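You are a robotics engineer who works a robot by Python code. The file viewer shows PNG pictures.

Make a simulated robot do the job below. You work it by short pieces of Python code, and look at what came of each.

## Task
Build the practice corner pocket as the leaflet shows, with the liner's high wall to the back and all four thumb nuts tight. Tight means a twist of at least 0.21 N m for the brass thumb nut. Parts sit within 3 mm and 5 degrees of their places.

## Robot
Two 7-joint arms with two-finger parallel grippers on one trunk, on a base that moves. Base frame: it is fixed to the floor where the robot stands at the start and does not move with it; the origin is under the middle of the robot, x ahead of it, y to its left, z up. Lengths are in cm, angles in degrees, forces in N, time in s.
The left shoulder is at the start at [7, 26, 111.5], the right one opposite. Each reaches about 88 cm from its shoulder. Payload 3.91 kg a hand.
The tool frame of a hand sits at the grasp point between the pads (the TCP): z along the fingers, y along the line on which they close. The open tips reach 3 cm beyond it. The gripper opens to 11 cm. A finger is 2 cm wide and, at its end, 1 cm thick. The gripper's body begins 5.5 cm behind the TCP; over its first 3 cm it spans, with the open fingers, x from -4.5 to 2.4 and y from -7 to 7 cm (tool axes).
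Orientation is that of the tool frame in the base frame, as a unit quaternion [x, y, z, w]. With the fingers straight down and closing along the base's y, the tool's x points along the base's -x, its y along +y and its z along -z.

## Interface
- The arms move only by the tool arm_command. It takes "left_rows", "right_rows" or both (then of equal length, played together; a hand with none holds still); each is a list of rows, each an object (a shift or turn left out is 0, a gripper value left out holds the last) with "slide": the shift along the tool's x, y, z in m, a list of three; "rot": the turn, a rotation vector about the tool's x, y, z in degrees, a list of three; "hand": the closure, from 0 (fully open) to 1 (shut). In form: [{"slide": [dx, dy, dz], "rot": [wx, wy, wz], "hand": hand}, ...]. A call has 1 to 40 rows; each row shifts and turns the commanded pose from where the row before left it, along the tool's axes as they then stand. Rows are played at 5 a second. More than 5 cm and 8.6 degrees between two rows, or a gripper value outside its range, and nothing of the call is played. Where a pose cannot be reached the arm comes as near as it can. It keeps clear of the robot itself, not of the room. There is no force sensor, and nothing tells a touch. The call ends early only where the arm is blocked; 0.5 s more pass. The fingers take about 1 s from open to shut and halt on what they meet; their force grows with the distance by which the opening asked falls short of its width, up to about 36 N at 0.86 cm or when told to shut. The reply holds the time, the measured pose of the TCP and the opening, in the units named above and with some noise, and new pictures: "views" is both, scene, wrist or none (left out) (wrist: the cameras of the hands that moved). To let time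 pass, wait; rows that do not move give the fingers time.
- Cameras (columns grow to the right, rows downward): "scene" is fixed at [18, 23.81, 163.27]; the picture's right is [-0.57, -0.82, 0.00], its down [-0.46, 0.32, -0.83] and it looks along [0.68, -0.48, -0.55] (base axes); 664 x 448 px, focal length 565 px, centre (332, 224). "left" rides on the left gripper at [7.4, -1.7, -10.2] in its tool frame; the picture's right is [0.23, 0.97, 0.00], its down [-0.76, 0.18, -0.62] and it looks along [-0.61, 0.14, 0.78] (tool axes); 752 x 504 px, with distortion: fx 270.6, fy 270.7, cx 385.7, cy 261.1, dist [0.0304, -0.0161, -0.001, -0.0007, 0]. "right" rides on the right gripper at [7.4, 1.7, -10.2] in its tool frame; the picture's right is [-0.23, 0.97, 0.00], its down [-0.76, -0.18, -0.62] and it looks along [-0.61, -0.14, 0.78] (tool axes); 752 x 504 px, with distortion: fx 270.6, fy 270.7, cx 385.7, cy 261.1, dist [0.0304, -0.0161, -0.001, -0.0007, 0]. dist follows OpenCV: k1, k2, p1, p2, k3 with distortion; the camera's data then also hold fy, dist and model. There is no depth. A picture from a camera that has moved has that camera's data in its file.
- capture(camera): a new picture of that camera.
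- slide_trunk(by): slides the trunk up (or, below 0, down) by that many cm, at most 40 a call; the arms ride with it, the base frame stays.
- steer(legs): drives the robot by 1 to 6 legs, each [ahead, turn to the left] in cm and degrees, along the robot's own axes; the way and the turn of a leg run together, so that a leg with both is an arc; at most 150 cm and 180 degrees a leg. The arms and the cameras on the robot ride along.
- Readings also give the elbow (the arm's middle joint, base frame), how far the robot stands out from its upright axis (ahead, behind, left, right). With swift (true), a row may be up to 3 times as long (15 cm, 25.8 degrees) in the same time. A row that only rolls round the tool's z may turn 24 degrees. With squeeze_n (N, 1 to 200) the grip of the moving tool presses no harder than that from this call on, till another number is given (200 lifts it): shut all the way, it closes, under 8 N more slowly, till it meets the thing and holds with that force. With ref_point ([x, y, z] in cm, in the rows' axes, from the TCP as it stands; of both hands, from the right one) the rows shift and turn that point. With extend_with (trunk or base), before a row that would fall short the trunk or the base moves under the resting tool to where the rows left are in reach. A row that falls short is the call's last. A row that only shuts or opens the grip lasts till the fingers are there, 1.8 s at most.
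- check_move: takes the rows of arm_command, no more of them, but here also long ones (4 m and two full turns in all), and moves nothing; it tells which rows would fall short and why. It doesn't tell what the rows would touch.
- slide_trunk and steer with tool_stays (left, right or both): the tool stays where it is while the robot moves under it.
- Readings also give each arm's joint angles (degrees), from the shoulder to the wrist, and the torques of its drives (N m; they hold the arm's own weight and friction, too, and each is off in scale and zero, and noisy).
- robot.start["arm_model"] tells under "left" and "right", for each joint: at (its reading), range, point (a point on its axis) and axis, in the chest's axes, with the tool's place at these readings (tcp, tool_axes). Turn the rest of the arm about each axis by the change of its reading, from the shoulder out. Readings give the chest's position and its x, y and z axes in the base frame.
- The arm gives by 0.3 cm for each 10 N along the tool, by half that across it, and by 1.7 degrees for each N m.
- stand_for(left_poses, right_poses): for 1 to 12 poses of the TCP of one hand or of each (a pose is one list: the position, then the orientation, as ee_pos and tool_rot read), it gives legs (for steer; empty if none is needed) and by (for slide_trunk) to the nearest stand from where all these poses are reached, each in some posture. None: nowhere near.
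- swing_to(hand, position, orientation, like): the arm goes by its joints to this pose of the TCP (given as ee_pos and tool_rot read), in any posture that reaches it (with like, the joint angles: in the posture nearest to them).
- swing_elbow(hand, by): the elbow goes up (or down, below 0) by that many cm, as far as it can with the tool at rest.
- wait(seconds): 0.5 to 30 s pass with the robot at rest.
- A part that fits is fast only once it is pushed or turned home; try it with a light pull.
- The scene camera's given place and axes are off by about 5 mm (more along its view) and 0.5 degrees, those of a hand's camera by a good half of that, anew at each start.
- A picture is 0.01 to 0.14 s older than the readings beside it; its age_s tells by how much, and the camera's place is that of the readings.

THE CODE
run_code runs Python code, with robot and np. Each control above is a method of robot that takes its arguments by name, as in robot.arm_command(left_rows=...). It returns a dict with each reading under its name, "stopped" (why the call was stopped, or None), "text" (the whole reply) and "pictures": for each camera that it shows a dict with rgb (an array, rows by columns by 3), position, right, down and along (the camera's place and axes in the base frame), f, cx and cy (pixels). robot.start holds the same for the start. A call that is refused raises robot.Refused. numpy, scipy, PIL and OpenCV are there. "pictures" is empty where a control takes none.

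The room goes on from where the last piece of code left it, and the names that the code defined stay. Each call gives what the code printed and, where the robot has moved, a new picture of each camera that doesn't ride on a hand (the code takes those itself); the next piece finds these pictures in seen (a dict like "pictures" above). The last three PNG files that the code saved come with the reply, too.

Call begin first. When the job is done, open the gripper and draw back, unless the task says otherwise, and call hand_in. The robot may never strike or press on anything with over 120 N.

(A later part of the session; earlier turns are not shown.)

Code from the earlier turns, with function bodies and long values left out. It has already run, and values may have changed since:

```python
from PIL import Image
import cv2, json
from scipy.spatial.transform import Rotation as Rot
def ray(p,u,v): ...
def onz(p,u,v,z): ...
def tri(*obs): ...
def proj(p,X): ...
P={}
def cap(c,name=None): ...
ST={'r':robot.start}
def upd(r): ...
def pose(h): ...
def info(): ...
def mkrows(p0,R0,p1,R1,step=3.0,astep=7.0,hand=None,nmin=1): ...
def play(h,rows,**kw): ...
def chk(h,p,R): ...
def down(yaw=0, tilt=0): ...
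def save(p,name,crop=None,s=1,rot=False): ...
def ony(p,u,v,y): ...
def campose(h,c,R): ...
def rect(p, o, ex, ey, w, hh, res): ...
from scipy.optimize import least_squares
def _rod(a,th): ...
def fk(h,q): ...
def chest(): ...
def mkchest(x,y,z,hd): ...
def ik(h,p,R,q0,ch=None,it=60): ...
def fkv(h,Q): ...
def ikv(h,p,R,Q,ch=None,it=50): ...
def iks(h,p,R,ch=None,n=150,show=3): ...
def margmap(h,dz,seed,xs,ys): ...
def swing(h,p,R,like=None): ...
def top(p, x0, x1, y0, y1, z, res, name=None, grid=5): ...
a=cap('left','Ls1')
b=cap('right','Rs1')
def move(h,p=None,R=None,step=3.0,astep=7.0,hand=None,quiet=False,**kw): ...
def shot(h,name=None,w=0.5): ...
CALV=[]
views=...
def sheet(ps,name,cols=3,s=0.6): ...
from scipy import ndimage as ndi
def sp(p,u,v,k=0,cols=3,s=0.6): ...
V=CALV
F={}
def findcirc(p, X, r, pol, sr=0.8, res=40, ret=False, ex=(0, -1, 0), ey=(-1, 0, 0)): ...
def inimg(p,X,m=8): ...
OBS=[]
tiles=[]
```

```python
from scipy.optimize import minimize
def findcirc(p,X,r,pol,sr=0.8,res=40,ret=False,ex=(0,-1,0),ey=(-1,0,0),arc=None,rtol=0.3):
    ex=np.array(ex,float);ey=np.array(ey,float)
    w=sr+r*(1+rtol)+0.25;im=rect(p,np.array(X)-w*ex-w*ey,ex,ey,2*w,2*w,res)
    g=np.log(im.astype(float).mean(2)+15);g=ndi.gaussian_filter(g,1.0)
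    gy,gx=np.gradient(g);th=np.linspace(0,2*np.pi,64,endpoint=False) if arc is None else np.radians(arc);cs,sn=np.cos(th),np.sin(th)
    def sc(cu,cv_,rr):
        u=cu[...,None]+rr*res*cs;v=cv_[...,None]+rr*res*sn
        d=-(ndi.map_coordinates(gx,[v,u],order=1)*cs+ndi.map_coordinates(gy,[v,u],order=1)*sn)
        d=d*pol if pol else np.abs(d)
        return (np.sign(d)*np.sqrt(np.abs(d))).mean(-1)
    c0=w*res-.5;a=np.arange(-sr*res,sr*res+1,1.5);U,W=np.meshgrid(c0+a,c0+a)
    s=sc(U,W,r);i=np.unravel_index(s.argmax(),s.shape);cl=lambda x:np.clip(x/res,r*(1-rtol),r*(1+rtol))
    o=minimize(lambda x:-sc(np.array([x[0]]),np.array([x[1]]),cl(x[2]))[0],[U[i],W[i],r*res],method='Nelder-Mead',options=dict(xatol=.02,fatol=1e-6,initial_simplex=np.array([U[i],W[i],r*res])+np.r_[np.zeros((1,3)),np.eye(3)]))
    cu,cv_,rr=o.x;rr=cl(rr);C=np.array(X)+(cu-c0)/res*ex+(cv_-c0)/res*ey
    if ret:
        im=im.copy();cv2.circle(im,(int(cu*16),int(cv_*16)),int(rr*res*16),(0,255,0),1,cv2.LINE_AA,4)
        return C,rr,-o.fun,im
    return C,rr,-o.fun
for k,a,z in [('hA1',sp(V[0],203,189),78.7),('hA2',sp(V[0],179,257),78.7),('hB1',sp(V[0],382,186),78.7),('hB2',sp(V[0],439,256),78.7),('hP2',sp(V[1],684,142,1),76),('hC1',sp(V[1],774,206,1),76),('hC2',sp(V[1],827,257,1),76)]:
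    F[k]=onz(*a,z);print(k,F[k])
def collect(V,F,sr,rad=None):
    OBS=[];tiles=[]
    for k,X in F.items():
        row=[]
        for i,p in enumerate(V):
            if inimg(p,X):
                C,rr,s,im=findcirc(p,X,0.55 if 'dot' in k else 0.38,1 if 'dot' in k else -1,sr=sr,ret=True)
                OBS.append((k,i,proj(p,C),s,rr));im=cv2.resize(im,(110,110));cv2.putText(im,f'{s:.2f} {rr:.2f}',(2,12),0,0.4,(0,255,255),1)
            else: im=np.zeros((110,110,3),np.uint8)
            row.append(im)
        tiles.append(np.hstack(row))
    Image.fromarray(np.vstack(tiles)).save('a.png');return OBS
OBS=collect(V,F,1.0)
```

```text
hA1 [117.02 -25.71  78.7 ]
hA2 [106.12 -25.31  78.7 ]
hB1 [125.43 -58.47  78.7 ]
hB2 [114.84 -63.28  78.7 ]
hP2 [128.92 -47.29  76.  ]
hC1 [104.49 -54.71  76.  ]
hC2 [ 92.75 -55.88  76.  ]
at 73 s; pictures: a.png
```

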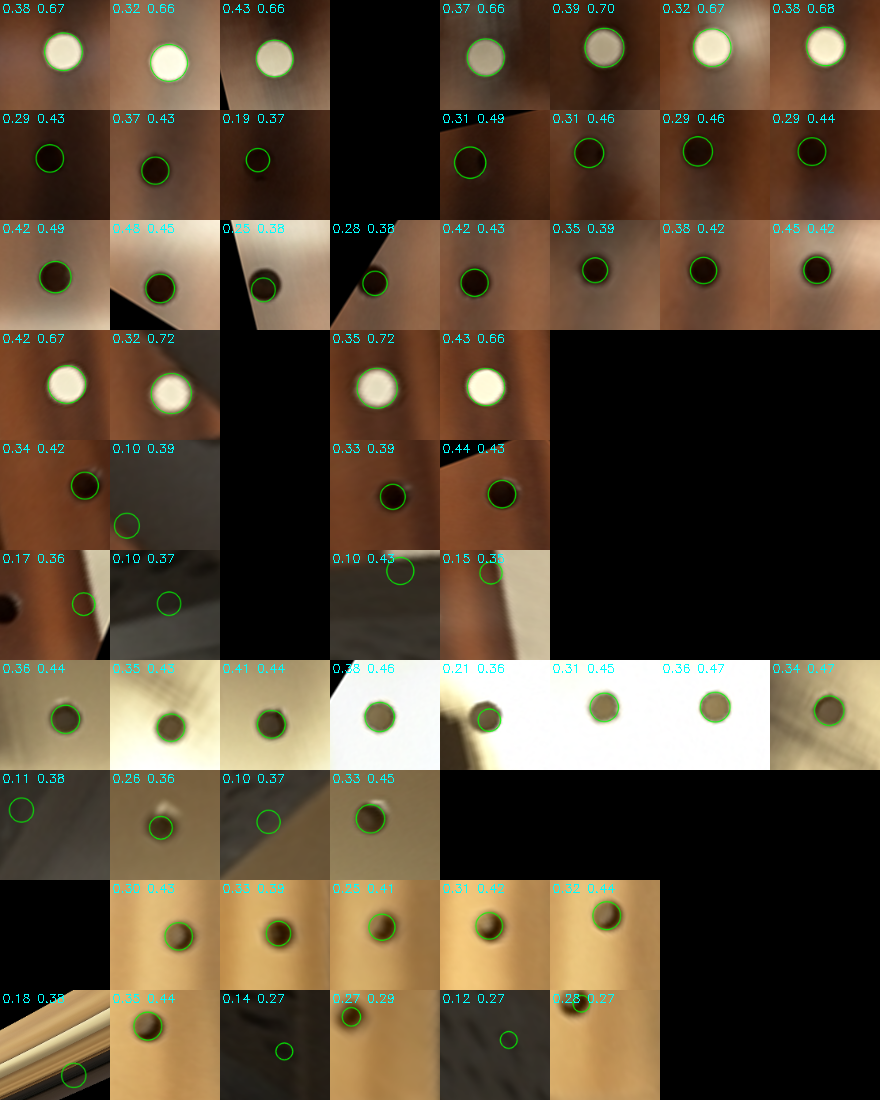

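```python
def corr(p,d):
    M=np.c_[p['right'],p['down'],p['along']];M=Rot.from_matrix(M).as_matrix()
    M2=M@Rot.from_rotvec(np.radians(d[3:6])).as_matrix()
    q=dict(p);q['position']=np.array(p['position'])+M@d[:3];q['right'],q['down'],q['along']=M2.T;return q
def collect(V,F,sr):
    OBS=[];tiles=[]
    for k,X in F.items():
        row=[]
        for i,p in enumerate(V):
            if inimg(p,X):
                C,rr,s,im=findcirc(p,X,0.67 if 'dot' in k else 0.45,1 if 'dot' in k else -1,sr=sr,ret=True,rtol=0.12)
                OBS.append((k,i,proj(p,C),s,rr));im=cv2.resize(im,(110,110));cv2.putText(im,f'{s:.2f} {rr:.2f}',(2,12),0,0.4,(0,255,255),1)
            else: im=np.zeros((110,110,3),np.uint8)
            row.append(im)
        tiles.append(np.hstack(row))
    Image.fromarray(np.vstack(tiles)).save('a.png');return OBS
def bundle(V,F,OBS,d0=np.zeros(6),smin=0.28):
    O=[o for o in OBS if o[3]>smin];keys=[k for k in F if sum(o[0]==k for o in O)>=2];O=[o for o in O if o[0] in keys]
    def res(x):
        Vc=[corr(p,x[:6]) for p in V]
        r=[(proj(Vc[i],x[6+3*keys.index(k):9+3*keys.index(k)])-uv)*(1.5 if 'dot' in k else 1) for k,i,uv,s,rr in O]
        return np.r_[np.concatenate(r)/0.4,x[:3]/0.4,x[3:6]/0.4]
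    o=least_squares(res,np.r_[d0,np.concatenate([F[k] for k in keys])],loss='soft_l1')
    r=res(o.x)[:-6].reshape(-1,2)*0.4
    cov=np.linalg.inv(o.jac.T@o.jac)
    print('delta',o.x[:6].round(3).tolist(),'sd',np.sqrt(np.diag(cov))[:6].round(3).tolist(),'rms px',np.sqrt((r**2).mean()))
    for i in range(len(V)):
        rr=np.array([r[j] for j in range(len(O)) if O[j][1]==i])
        if len(rr): print(' view',i,len(rr),rr.mean(0),rr.std(0))
    return o.x[:6],{k:o.x[6+3*j:9+3*j] for j,k in enumerate(keys)}
F['hB2']=np.array([114.5,-61.5,78.7]);F['hC2']=np.array([93.6,-55.3,76])
OBS=collect(V,F,1.0)
dL,F2=bundle(V,F,OBS);F.update(F2)
OBS=collect([corr(p,dL) for p in V],F,0.25)
dL,F2=bundle(V,F,OBS,dL);F.update(F2)
for k,v in F2.items(): print(k,v)
```

```text
delta [0.091, 0.19, -0.361, -0.293, 0.474, -0.222] sd [0.042, 0.081, 0.097, 0.137, 0.118, 0.167] rms px 0.6182305505155097
 view 0 7 [0.38 0.01] [0.38 0.11]
 view 1 7 [ 0.33 -0.01] [0.33 0.2 ]
 view 2 4 [-0.78  0.32] [0.45 0.21]
 view 3 4 [-1.55  0.61] [0.29 0.33]
 view 4 8 [ 0.3  -0.53] [0.2 0.4]
 view 5 6 [-1.    0.29] [0.57 0.23]
 view 6 4 [ 0.15 -0.17] [0.29 0.08]
 view 7 4 [-0.05 -0.13] [0.15 0.09]
delta [0.113, 0.188, -0.378, -0.296, 0.375, -0.102] sd [0.042, 0.084, 0.1, 0.137, 0.118, 0.166] rms px 0.6032370116969513
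 view 0 7 [0.4  0.01] [0.4 0.1]
 view 1 7 [ 0.29 -0.03] [0.28 0.16]
 view 2 4 [-0.98  0.34] [0.55 0.23]
 view 3 3 [-1.62  0.81] [0.26 0.22]
 view 4 8 [ 0.25 -0.43] [0.17 0.28]
 view 5 6 [-0.91  0.39] [0.55 0.29]
 view 6 4 [ 0.15 -0.16] [0.23 0.08]
 view 7 4 [-0.14 -0.13] [0.19 0.08]
dotA [111.57 -25.16  79.51]
hA1 [117.07 -25.29  79.54]
hA2 [106.02 -25.06  79.38]
dotB [120.12 -59.7   79.59]
hB1 [125.54 -58.59  79.53]
hB2 [114.69 -60.78  79.56]
hP1 [115.75 -32.93  76.53]
hC1 [104.87 -54.98  76.41]
hC2 [ 93.93 -55.08  76.64]
at 73 s; pictures: a.png
```

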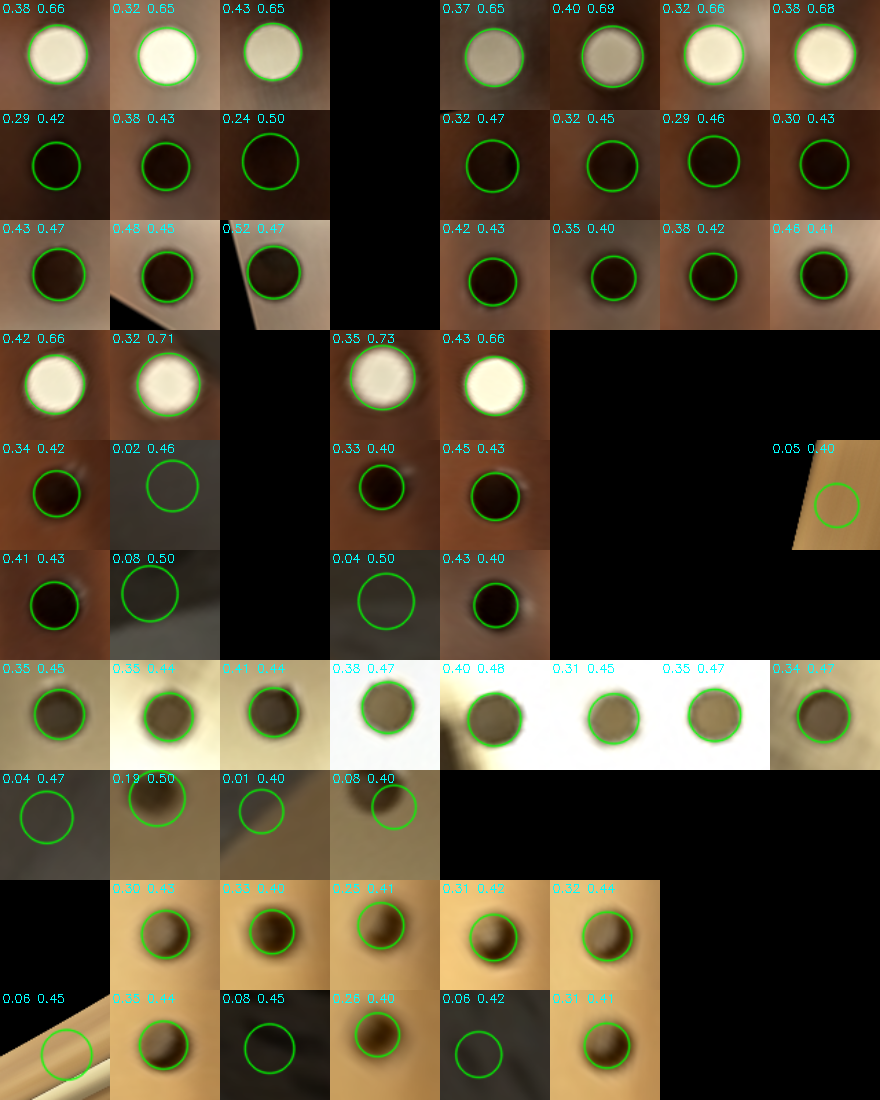

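```python
np.set_printoptions(precision=3,suppress=True,linewidth=160)
for i in range(5):
    p=shot('left');C=findcirc(corr(p,dL),F['dotA'],0.67,1,sr=0.3)[0]
    print(p['position'],p['along'],p['tool'][0],p['tool'][1].as_quat(),proj(corr(p,dL),C))
print(p['right'].tolist(),p['position'].tolist(),ST['r']['left_tool_rot'])
for d in [0,0.05,0.05,0.05,-0.05,-0.05,-0.05,-0.05,0.2,-0.2]:
    r=upd(robot.arm_command(left_rows=[{'slide':[0,d/100,0]}]))
    p=shot('left',w=0);C=findcirc(corr(p,dL),F['dotA'],0.67,1,sr=0.3)[0]
    print(d,r['t'],p['tool'][0],p['tool'][1].as_quat(),proj(corr(p,dL),C),C)
```

```text
[109.3  -38.06 113.72] [ 0.365  0.657 -0.659] [113.92 -29.93 104.9 ] [-0.422  0.902  0.037  0.082] [427.684 111.317]
[109.3  -38.06 113.72] [ 0.365  0.657 -0.659] [113.92 -29.93 104.9 ] [-0.422  0.902  0.037  0.082] [427.688 111.325]
[109.3  -38.06 113.72] [ 0.365  0.657 -0.659] [113.92 -29.93 104.9 ] [-0.422  0.902  0.037  0.082] [427.731 111.298]
[109.3  -38.06 113.72] [ 0.365  0.657 -0.659] [113.92 -29.93 104.9 ] [-0.422  0.902  0.037  0.082] [427.729 111.295]
[109.3  -38.06 113.72] [ 0.365  0.657 -0.659] [113.92 -29.93 104.9 ] [-0.422  0.902  0.037  0.082] [427.686 111.313]
[-0.8906, 0.4529, -0.0416] [109.3, -38.06, 113.72] [-0.422, 0.902, 0.037, 0.082]
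0 75.9 [113.92 -29.93 104.9 ] [-0.422  0.902  0.037  0.082] [427.719 111.304] [111.569 -25.147  79.506]
0.05 76.2 [113.92 -29.93 104.9 ] [-0.422  0.902  0.037  0.082] [427.721 111.303] [111.568 -25.147  79.506]
0.05 76.7 [113.9  -29.8  104.98] [-0.422  0.902  0.037  0.082] [427.154 111.124] [111.564 -25.146  79.506]
0.05 77.0 [113.89 -29.79 104.98] [-0.422  0.902  0.037  0.082] [427.027 111.075] [111.578 -25.148  79.506]
-0.05 77.3 [113.89 -29.79 104.98] [-0.422  0.902  0.037  0.082] [427.007 111.131] [111.588 -25.147  79.506]
-0.05 77.6 [113.89 -29.79 104.98] [-0.422  0.902  0.037  0.082] [427.006 111.114] [111.587 -25.149  79.506]
-0.05 77.9 [113.89 -29.79 104.98] [-0.422  0.902  0.037  0.082] [427.012 111.113] [111.587 -25.149  79.506]
-0.05 78.5 [113.89 -29.83 105.09] [-0.422  0.902  0.037  0.082] [428.047 110.767] [111.437 -25.264  79.506]
0.2 79.2 [113.84 -29.8  104.96] [-0.422  0.902  0.037  0.082] [426.96  110.545] [111.624 -25.323  79.506]
-0.2 79.6 [114.01 -29.77 104.95] [-0.422  0.902  0.037  0.082] [427.813 110.475] [111.63  -25.272  79.506]
at 80 s; pictures: scene
```

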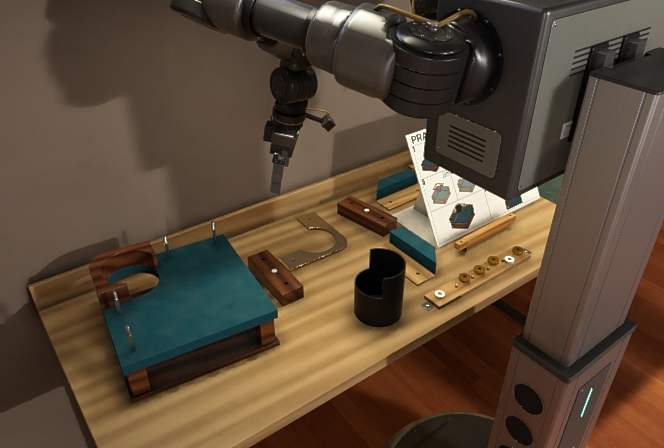

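```python
DL={'left':dL,'right':np.zeros(6)}
def look(h,name=None,w=0.5):
    p=shot(h,None,w);q=corr(p,DL[h]);q['raw']=p
    if name:P[name]=q
    return q
B=[]
for p_,yaw,tl in [([108,-6,103],-290,0),([114,-8,101],-330,0)]:
    print(chk('left',p_,down(yaw,tl)))
    move('left',p_,down(yaw,tl));B.append(look('left'));print(B[-1]['q'])
save(B[0],'a.png',(0,0,752,320),2,True);save(B[1],'b.png',(0,0,752,320),2,True)
```

```text
every row is in reach
[99.6, 60.8, -125.6, 104.6, -62.7, -2.3, -160.9]
left hand would fall short: row 1, 2 (row 1: joint 3, 7 at its end (1 is at the shoulder); short by 0.5 cm and 3.0 degrees; another posture of the arm reaches the last pose; with extend_with the robot looks for a place from which the rows are in reach)
move err [-3.53  0.91  1.29] 22.98 ['left hand out of reach, approached as far as the arm can: row 3 (row 3: joint 3, 7 at its end (1 is at the shoulder); short by 0.5 cm and 3.0 degrees)']
[108.8, 49.9, -146.8, 101.2, -46.7, 4.3, -172.5]
at 84 s; pictures: scene, a.png, b.png
```

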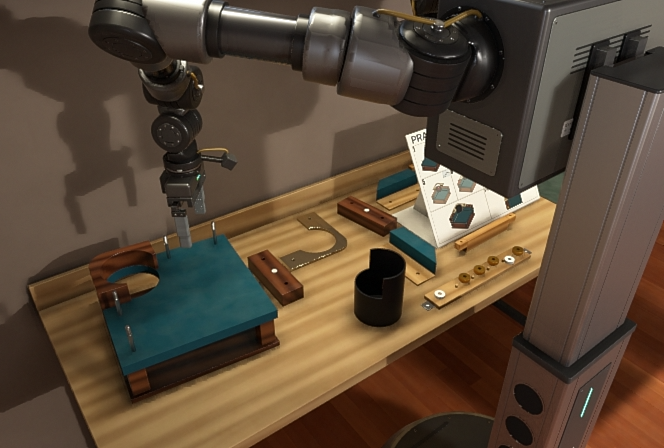

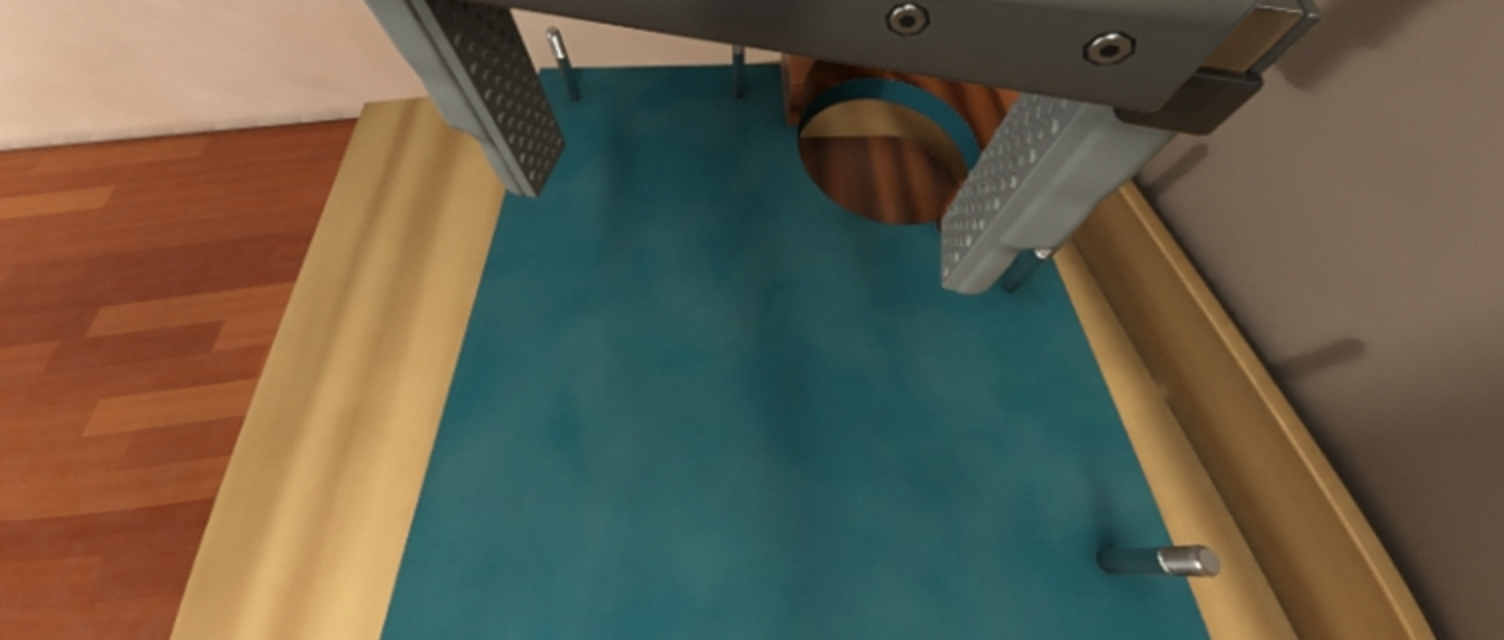

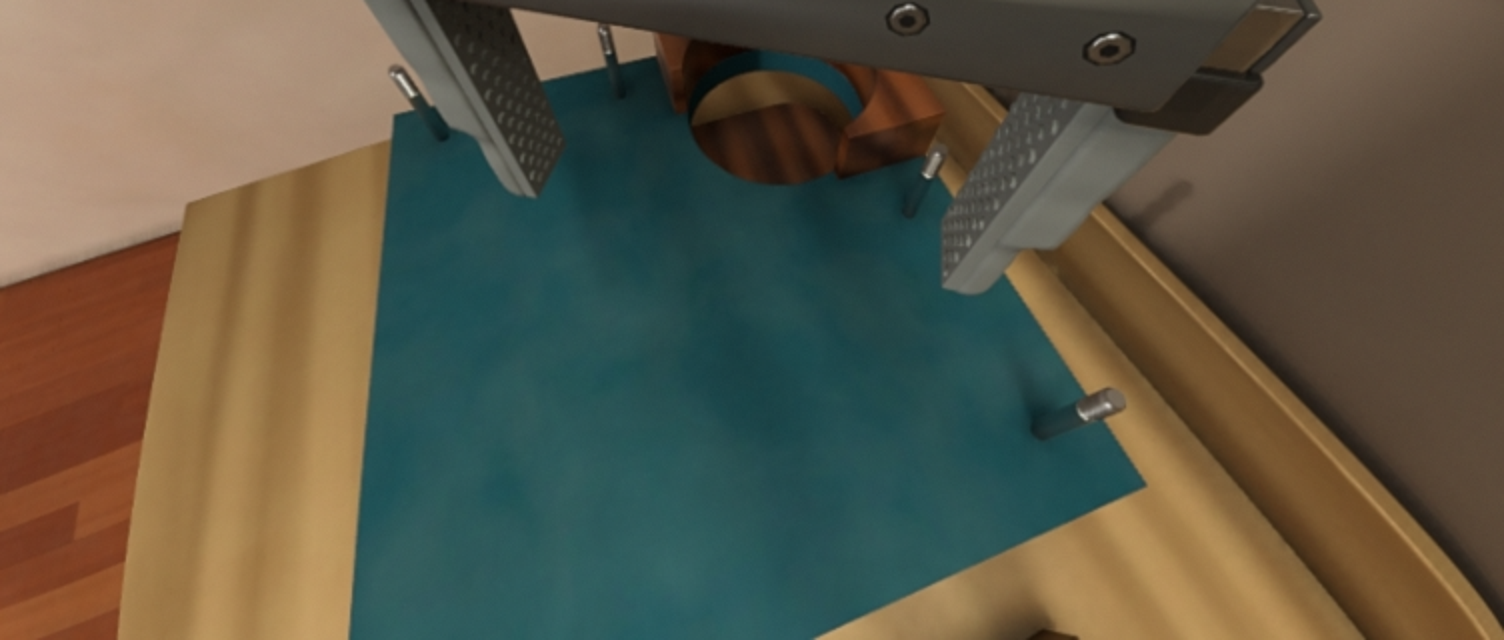

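```python
def smove(h,p=None,R=None,**kw):
    p0,R0=pose(h);p=p0 if p is None else p;R=R0 if R is None else R
    t=robot.check_move(**{h+'_rows':mkrows(p0,R0,p,R,5,10)[:40]})['text']
    if 'every row' not in t: raise RuntimeError(t)
    return move(h,p,R,**kw)
for p_,yaw,tl in [([108,-2,101],-220,0),([110,2,102],-150,0),([112,0,102],-90,-10),([114,2,102],-30,-5)]:
    smove('left',p_,down(yaw,tl));B.append(look('left'));print(B[-1]['q'])
sheet([b['rgb'][:320][::-1,::-1] for b in B[2:]],'a.png',2,1.0)
```

```text
[91.9, 64.0, -118.2, 96.1, -63.6, -1.9, -100.9]
[88.8, 64.6, -111.0, 86.2, -67.8, 1.0, -40.2]
[86.9, 58.5, -107.3, 88.3, -74.9, -10.1, 27.8]
[88.6, 54.7, -111.7, 72.1, -72.6, 5.0, 75.9]
at 96 s; pictures: scene, a.png
```

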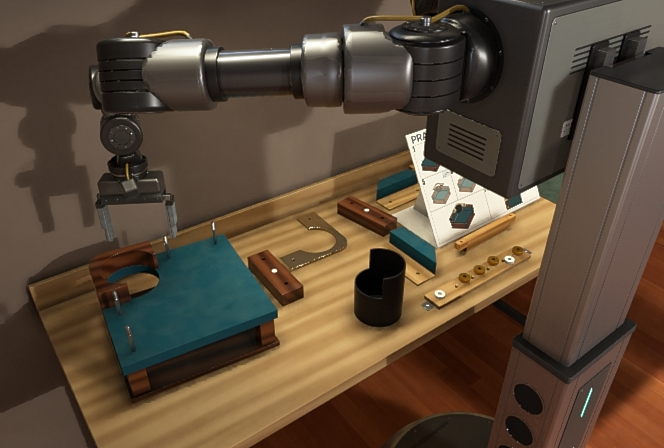

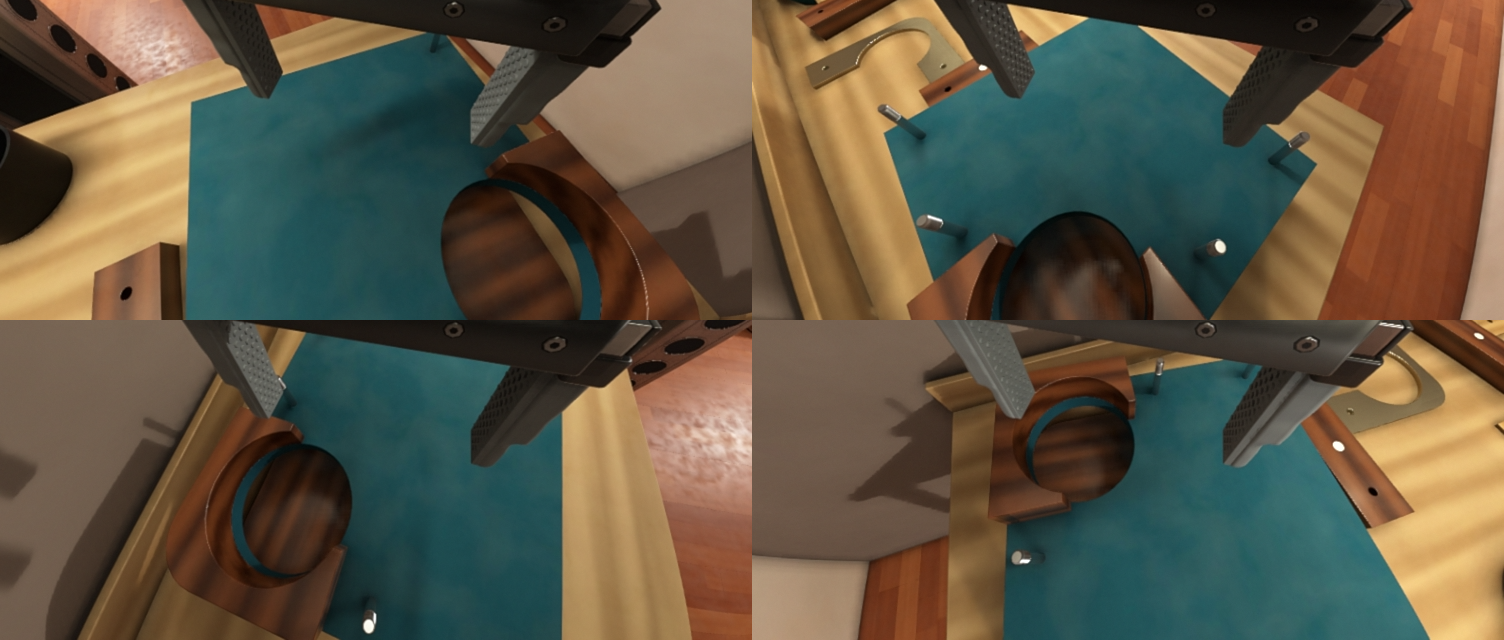

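```python
def rp(p,u,v,s=1,ou=0,ov=0,H=320): return (p,751.5-(u-ou+.5)/s,H-.5-(v-ov+.5)/s)
T={}
T['S1']=tri(rp(B[0],1208,561,2),rp(B[1],1116,400,2),rp(B[3],883,108,1,752))
T['S1f']=tri(rp(B[0],1108,562,2),rp(B[1],1042,432,2),rp(B[3],921,136,1,752))
T['S2']=tri(rp(B[1],941,150,2),rp(B[3],923,221,1,752),rp(B[5],1159,366,1,752,320))
T['S2f']=tri(rp(B[1],909,213,2),rp(B[3],961,233,1,752),rp(B[5],1156,391,1,752,320))
T['S3']=tri(rp(B[3],1217,247,1,752),rp(B[4],369,625,1,0,320),rp(B[5],1017,557,1,752,320))
T['S4']=tri(rp(B[0],552,32,2),rp(B[1],396,70,2),rp(B[3],1305,137,1,752))
T['S4f']=tri(rp(B[0],574,97,2),rp(B[1],443,137,2),rp(B[3],1274,160,1,752))
T['c1']=tri(rp(B[1],1146,486,2),rp(B[3],884,133,1,752))
T['c4']=tri(rp(B[1],394,115,2),rp(B[3],1317,164,1,752))
T['blk']=tri(rp(B[3],1146,247,1,752),rp(B[4],342,545,1,0,320),rp(B[2],502,153))
for k,v in T.items(): print(k,v)
zb=T['S1f'][0][2]
sheet([top(B[i],92,132,-22,20,zb,18) for i in [1,3,4,5]],'a.png',2,1.0)
```

```text
S1 (array([121.145, -15.512,  91.866]), array([0.175, 0.076, 0.101]))
S1f (array([121.156, -15.53 ,  85.968]), array([0.2  , 0.054, 0.147]))
S2 (array([122.235,  -4.415,  91.759]), array([0.179, 0.192, 0.344]))
S2f (array([122.291,  -4.57 ,  86.127]), array([0.099, 0.094, 0.076]))
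S3 (array([109.999,  10.453,  91.683]), array([0.112, 0.059, 0.099]))
S4 (array([98.847, 11.629, 91.818]), array([0.154, 0.135, 0.066]))
S4f (array([98.789, 11.596, 85.983]), array([0.141, 0.188, 0.069]))
c1 (array([123.745, -18.73 ,  85.95 ]), array([0.049, 0.049]))
c4 (array([96.309, 14.679, 86.032]), array([0.012, 0.012]))
blk (array([112.864,   7.039,  90.59 ]), array([0.219, 0.155, 0.134]))
at 96 s; pictures: a.png
```

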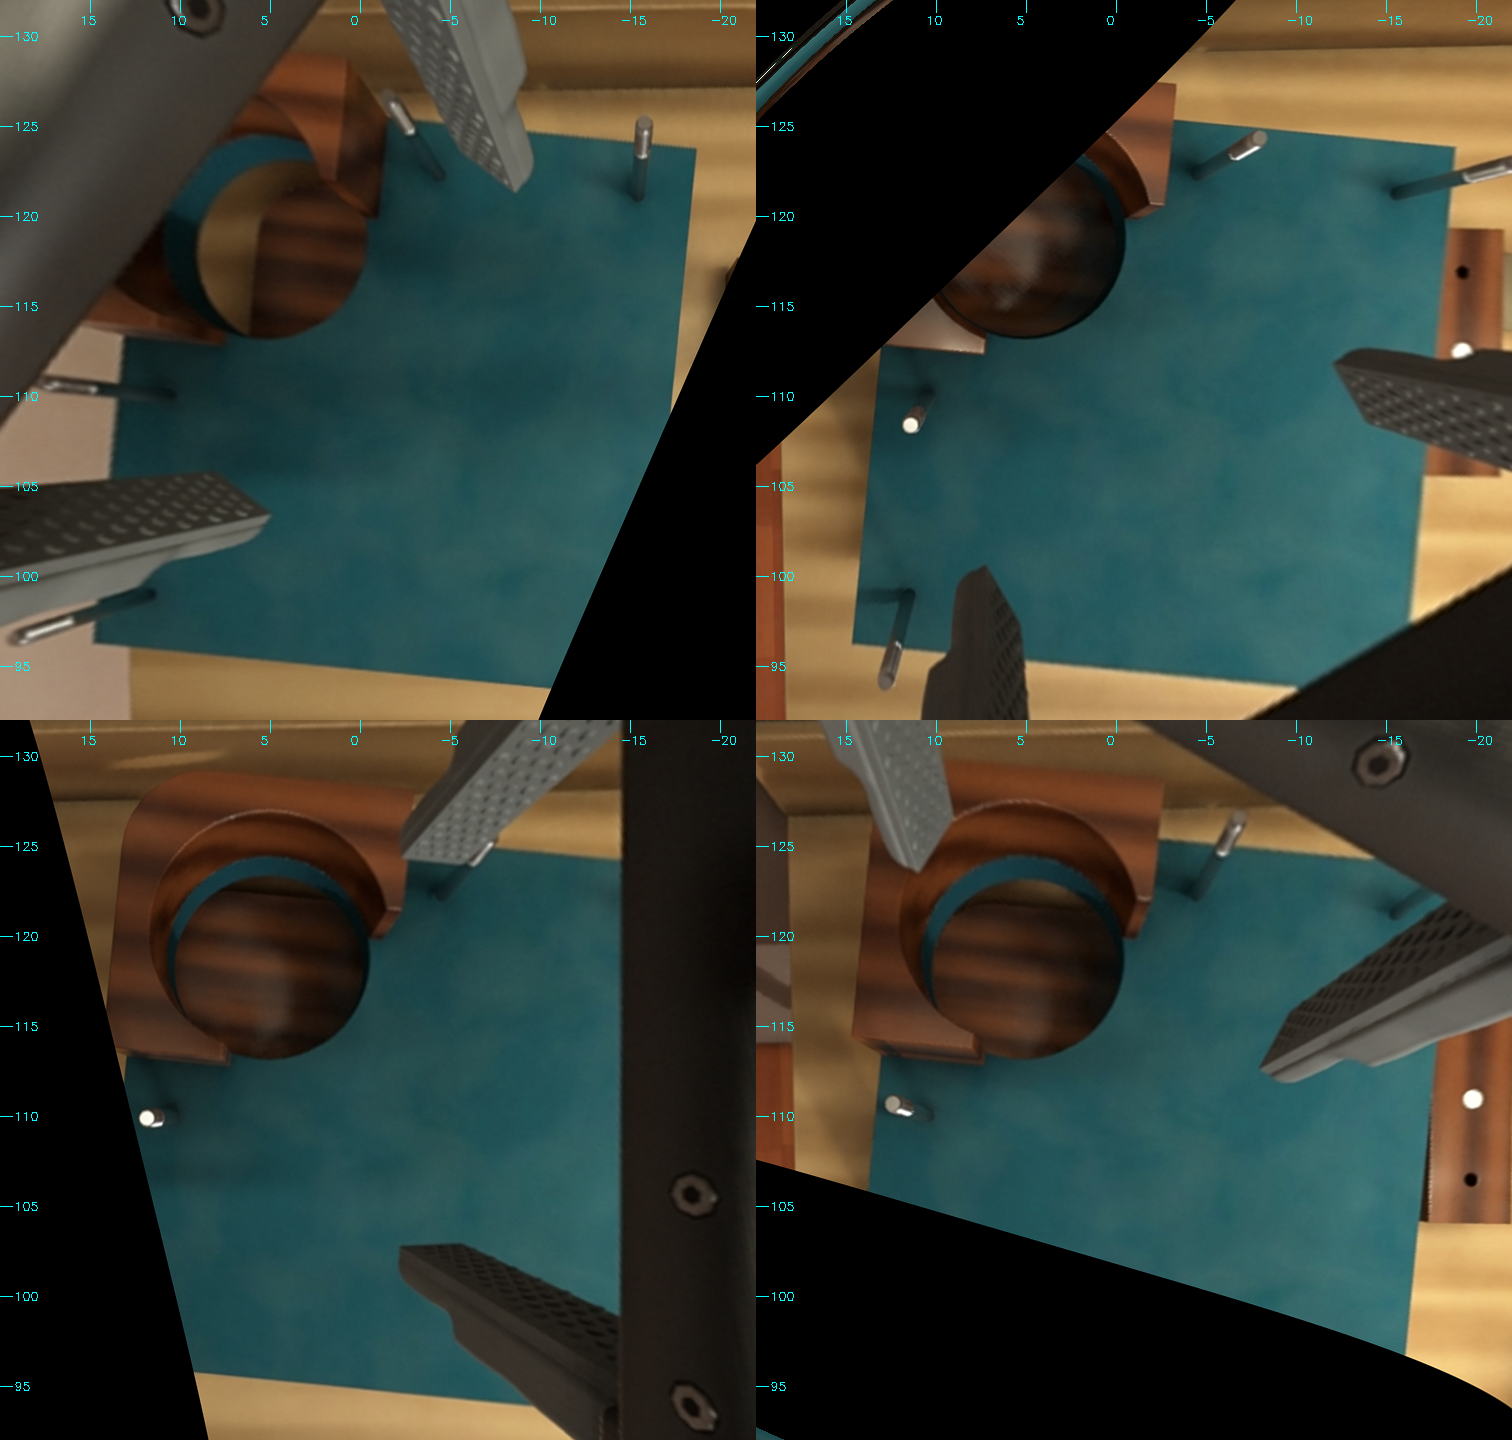

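```python
Ln=[]
smove('left',[108,-28,104],down(-90,0))
for p_,yaw,tl in [([97,-38,100],-150,0),([96,-46,98],-110,0),([93,-36,100],-60,0),([93,-40,100],-230,0)]:
    smove('left',p_,down(yaw,tl));Ln.append(look('left'));print(Ln[-1]['q'])
sheet([b['rgb'][:320][::-1,::-1] for b in Ln],'a.png',2,1.0)
```

```text
[86.3, 14.6, -118.4, 131.2, -69.4, -21.5, 51.3]
[81.3, 2.5, -116.0, 123.0, -72.1, -21.1, 96.7]
[86.2, 14.0, -123.9, 140.3, -68.6, -28.9, 149.4]
[84.9, 7.6, -120.4, 136.4, -71.4, -25.4, -16.2]
at 113 s; pictures: scene, a.png
```

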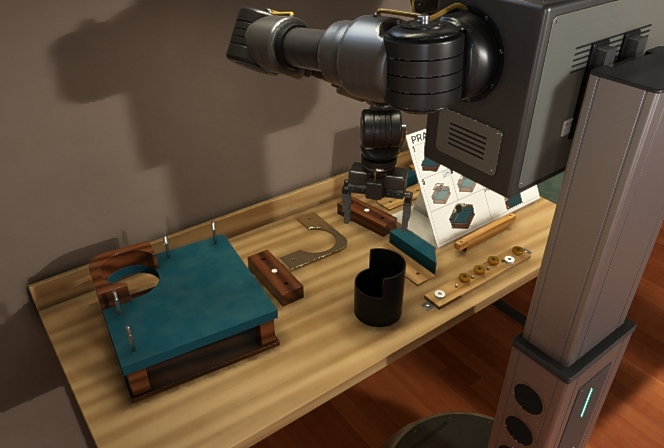

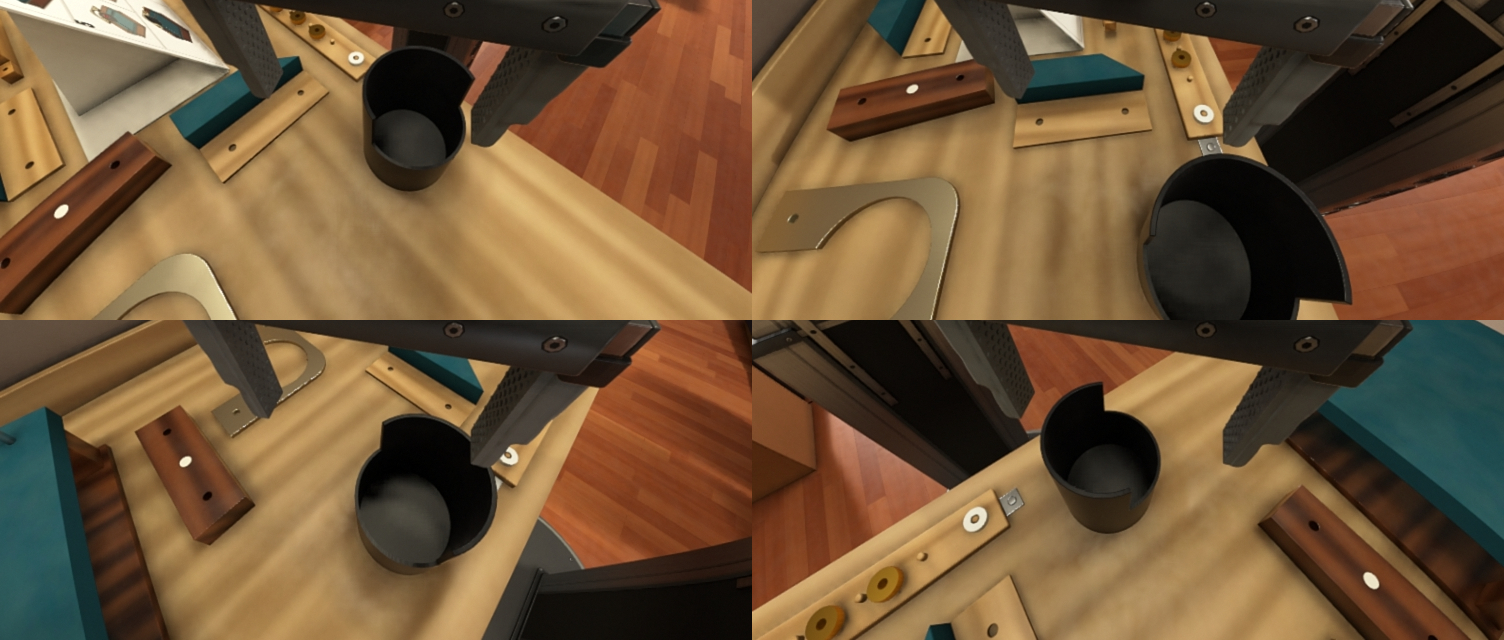

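```python
def gam(im,g=0.5): return (255*(im/255.)**g).astype(np.uint8)
a=tri(rp(Ln[0],474,79),rp(Ln[1],1351,302,1,752),rp(Ln[3],1102,382,1,752,320));print(a)
b=tri(rp(Ln[1],1149,232,1,752),rp(Ln[2],382,421,1,0,320),rp(Ln[3],1130,489,1,752,320));print(b)
c=tri(rp(Ln[0],460,104),rp(Ln[3],1103,411,1,752,320));print(c)
zt=(a[0][2]+b[0][2])/2
sheet([gam(top(p,80,97,-48,-30,z,20)) for z in [zt,c[0][2]] for p in Ln],'a.png',4,1.0)
```

```text
(array([ 85.065, -36.036,  89.507]), array([0.034, 0.057, 0.03 ]))
(array([ 94.919, -40.203,  90.011]), array([0.096, 0.048, 0.095]))
(array([ 84.984, -36.114,  84.317]), array([0.098, 0.098]))
at 113 s; pictures: a.png
```

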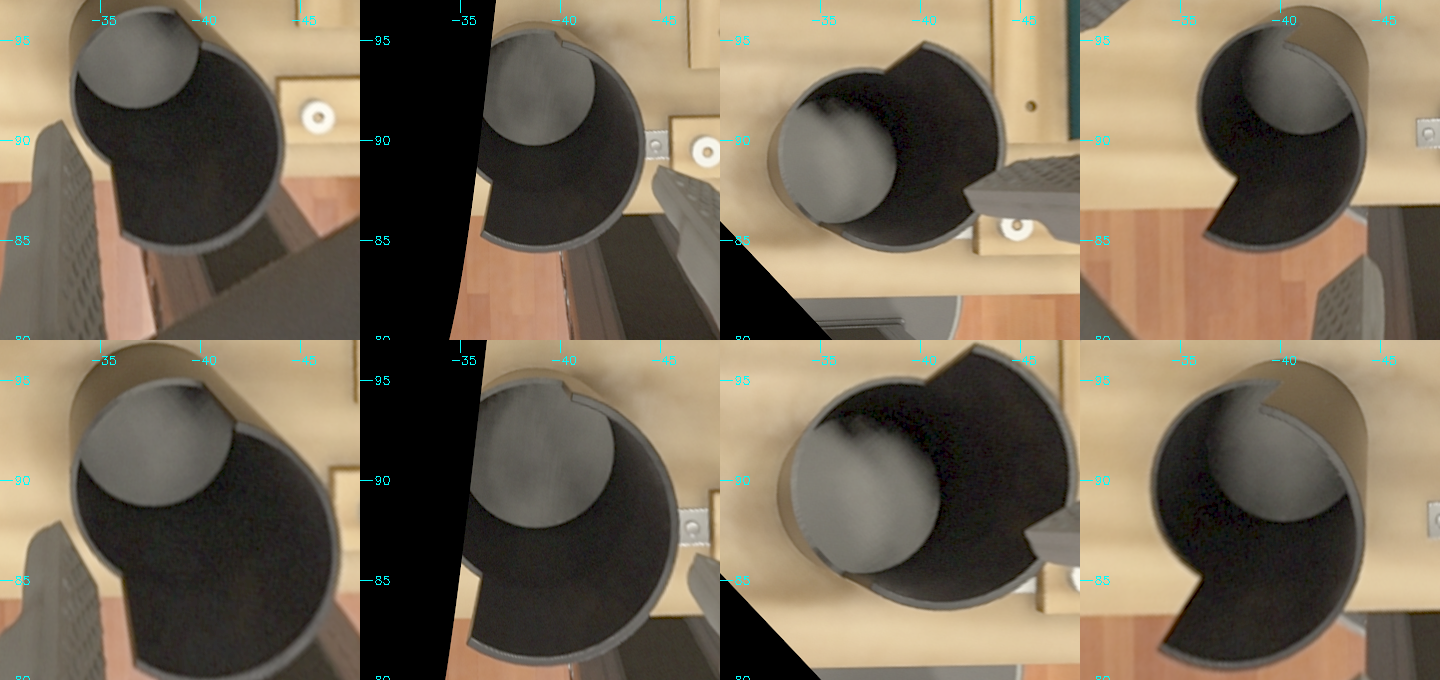

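```python
# nominal mount from the data
def mount(ps):
    Rs=[];ts=[]
    for p in ps:
        p=p.get('raw',p);t,R=p['tool'];M=Rot.from_matrix(np.c_[p['right'],p['down'],p['along']])
        Rs.append((R.inv()*M).as_quat());ts.append(R.inv().apply(p['position']-t))
    print('spread',np.std(ts,0),np.degrees((Rot.from_quat(Rs)*Rot.from_quat(Rs).mean().inv()).magnitude()).mean())
    return np.mean(ts,0),Rot.from_quat(Rs).mean()
MT={'left':mount(CALV+B+Ln)};print(MT['left'][0],MT['left'][1].as_matrix().T)
def tcam(p,h=None):
    # the same picture with the camera's data in the tool frame
    h=h or p['hand'];t,M=MT[h];M=M.as_matrix();q=dict(p);q['position']=t;q['right'],q['down'],q['along']=M.T
    return corr(q,DL[h])
def gridim(im,u0,du,v0,dv,res,step=1):
    im=im.copy();H,W=im.shape[:2]
    for val in np.arange(-200,200,step):
        u=int(round((val-u0)*du*res-.5));v=int(round((val-v0)*dv*res-.5))
        if 0<=u<W: im[::4,u]=(0,255,255);cv2.putText(im,f'{val:g}',(u+2,12),0,0.4,(255,255,0),1)
        if 0<=v<H: im[v,::4]=(0,255,255);cv2.putText(im,f'{val:g}',(2,v-2),0,0.4,(255,255,0),1)
    return im
q=tcam(Ln[0])
im=rect(q,[1,9,-7],[0,-1,0],[0,0,1],18,12,70)
Image.fromarray(gridim(gam(im,0.7),9,-1,-7,1,70)).save('a.png')
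```

```text
spread [0.098 0.122 0.072] 0.09726036444930537
[  7.332  -1.681 -10.246] [[ 0.227  0.974  0.   ]
 [-0.762  0.178 -0.623]
 [-0.607  0.141  0.782]]
at 113 s; pictures: a.png
```

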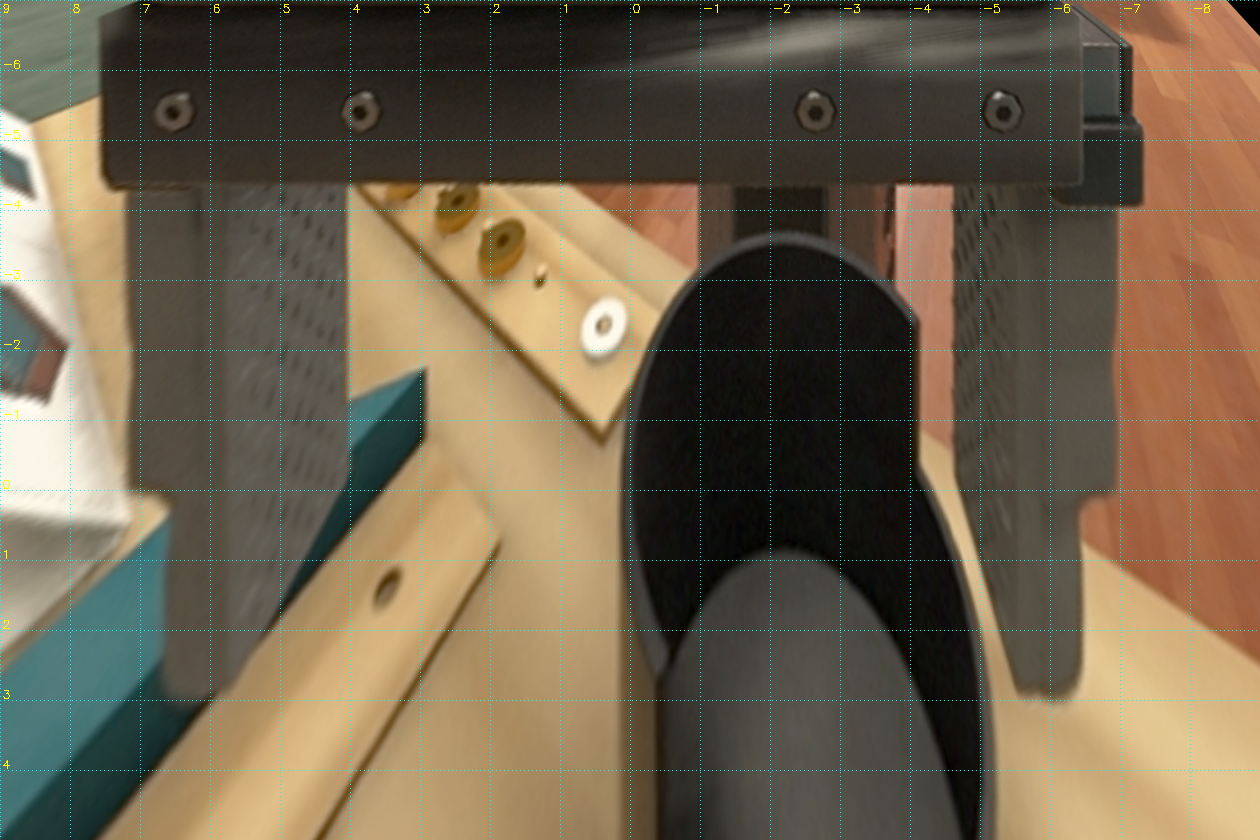

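```python
def from_tool(p,h=None,tool=None):
    h=h or p['hand'];t,R=tool or p['tool'];q=dict(p);q['position']=t+R.apply(MT[h][0]);q['right'],q['down'],q['along']=(R*MT[h][1]).as_matrix().T;return q
def tool_of(p):
    p=p.get('raw',p);h=p['hand'];R=Rot.from_matrix(np.c_[p['right'],p['down'],p['along']])*MT[h][1].inv()
    return np.array(p['position'])-R.apply(MT[h][0]),R
for p in CALV+B+Ln:
    t,R=tool_of(p);print(t-p['tool'][0],np.degrees((R*p['tool'][1].inv()).as_rotvec()),p['age_s'])
_=bundle([from_tool(p) for p in V],F,OBS,dL)
```

```text
[-0.072 -0.192 -0.063] [-0.029 -0.059 -0.069] 0.035
[-0.209 -0.124  0.106] [-0.022  0.025  0.069] 0.02
[-0.108  0.077  0.032] [ 0.012  0.002 -0.002] 0.019
[-0.03  -0.003 -0.074] [-0.114 -0.078 -0.008] 0.028
[-0.155 -0.058 -0.014] [-0.014  0.041 -0.13 ] 0.021
[-0.023 -0.171  0.055] [-0.113  0.098 -0.008] 0.047
[-0.075 -0.038  0.   ] [ 0.135 -0.128  0.014] 0.039
[-0.106 -0.093  0.074] [ 0.029  0.08  -0.011] 0.033
[-0.219 -0.057  0.003] [-0.047 -0.076  0.095] 0.036
[ 0.055 -0.197 -0.014] [ 0.015  0.031 -0.068] 0.041
[-0.19  -0.104  0.046] [ 0.003 -0.032 -0.043] 0.02
[ 0.005 -0.106  0.078] [-0.008 -0.08   0.01 ] 0.044
[-0.056 -0.152 -0.036] [-0.008  0.056  0.023] 0.035
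[-0.011 -0.082 -0.037] [ 0.006 -0.033  0.018] 0.026
[-0.015 -0.104 -0.057] [ 0.134 -0.025 -0.016] 0.025
[ 0.008 -0.045  0.104] [-0.027 -0.073  0.134] 0.045
[ 0.126 -0.105 -0.033] [0.027 0.075 0.048] 0.027
[ 0.055  0.069 -0.188] [ 0.03  -0.006 -0.028] 0.041
delta [0.112, 0.216, -0.149, -0.036, 0.244, -0.002] sd [0.039, 0.077, 0.104, 0.127, 0.113, 0.148] rms px 0.4945055421834336
 view 0 7 [-0.55   0.432] [0.535 0.495]
 view 1 7 [-0.061 -0.046] [0.278 0.302]
 view 2 4 [ 0.105 -0.963] [0.118 0.594]
 view 3 3 [ 0.115 -0.133] [0.462 0.008]
 view 4 8 [0.306 0.12 ] [0.578 0.151]
 view 5 6 [ 0.241 -0.099] [0.227 0.078]
 view 6 4 [-0.338  0.443] [0.159 0.163]
 view 7 4 [ 0.342 -0.143] [0.2   0.131]
at 113 s; pictures: none, as the robot has not moved
```

```python
smove('left',[106,-36,102],down(-240,0))
views=[([110,-36,90],-250,0),([112,-40,96],-290,-15),([112,-36,88],-300,5),([108,-44,92],-205,-12),([108,-38,88],-165,5),([110,-44,97],-150,-18),([108,-46,90],-120,0),
([106,-40,100],-95,-18),([114,-44,89],-75,8),([112,-42,95],-55,-18),([116,-38,88],-25,0),([114,-44,98],-20,-10),([116,-34,93],-15,12),([112,-36,104],-60,-20)]
for k,(p_,yaw,tl) in enumerate(views):
    try: smove('left',p_,down(yaw,tl))
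    except RuntimeError as e: print(k,e);continue
    CALV.append(shot('left'))
sheet([b['rgb'][:320][::-1,::-1] for b in CALV[8:]],'a.png',4,0.5)
```

```text
move err [ 0.2   0.57 -0.1 ] 0.31 []
at 145 s; pictures: scene, a.png
```

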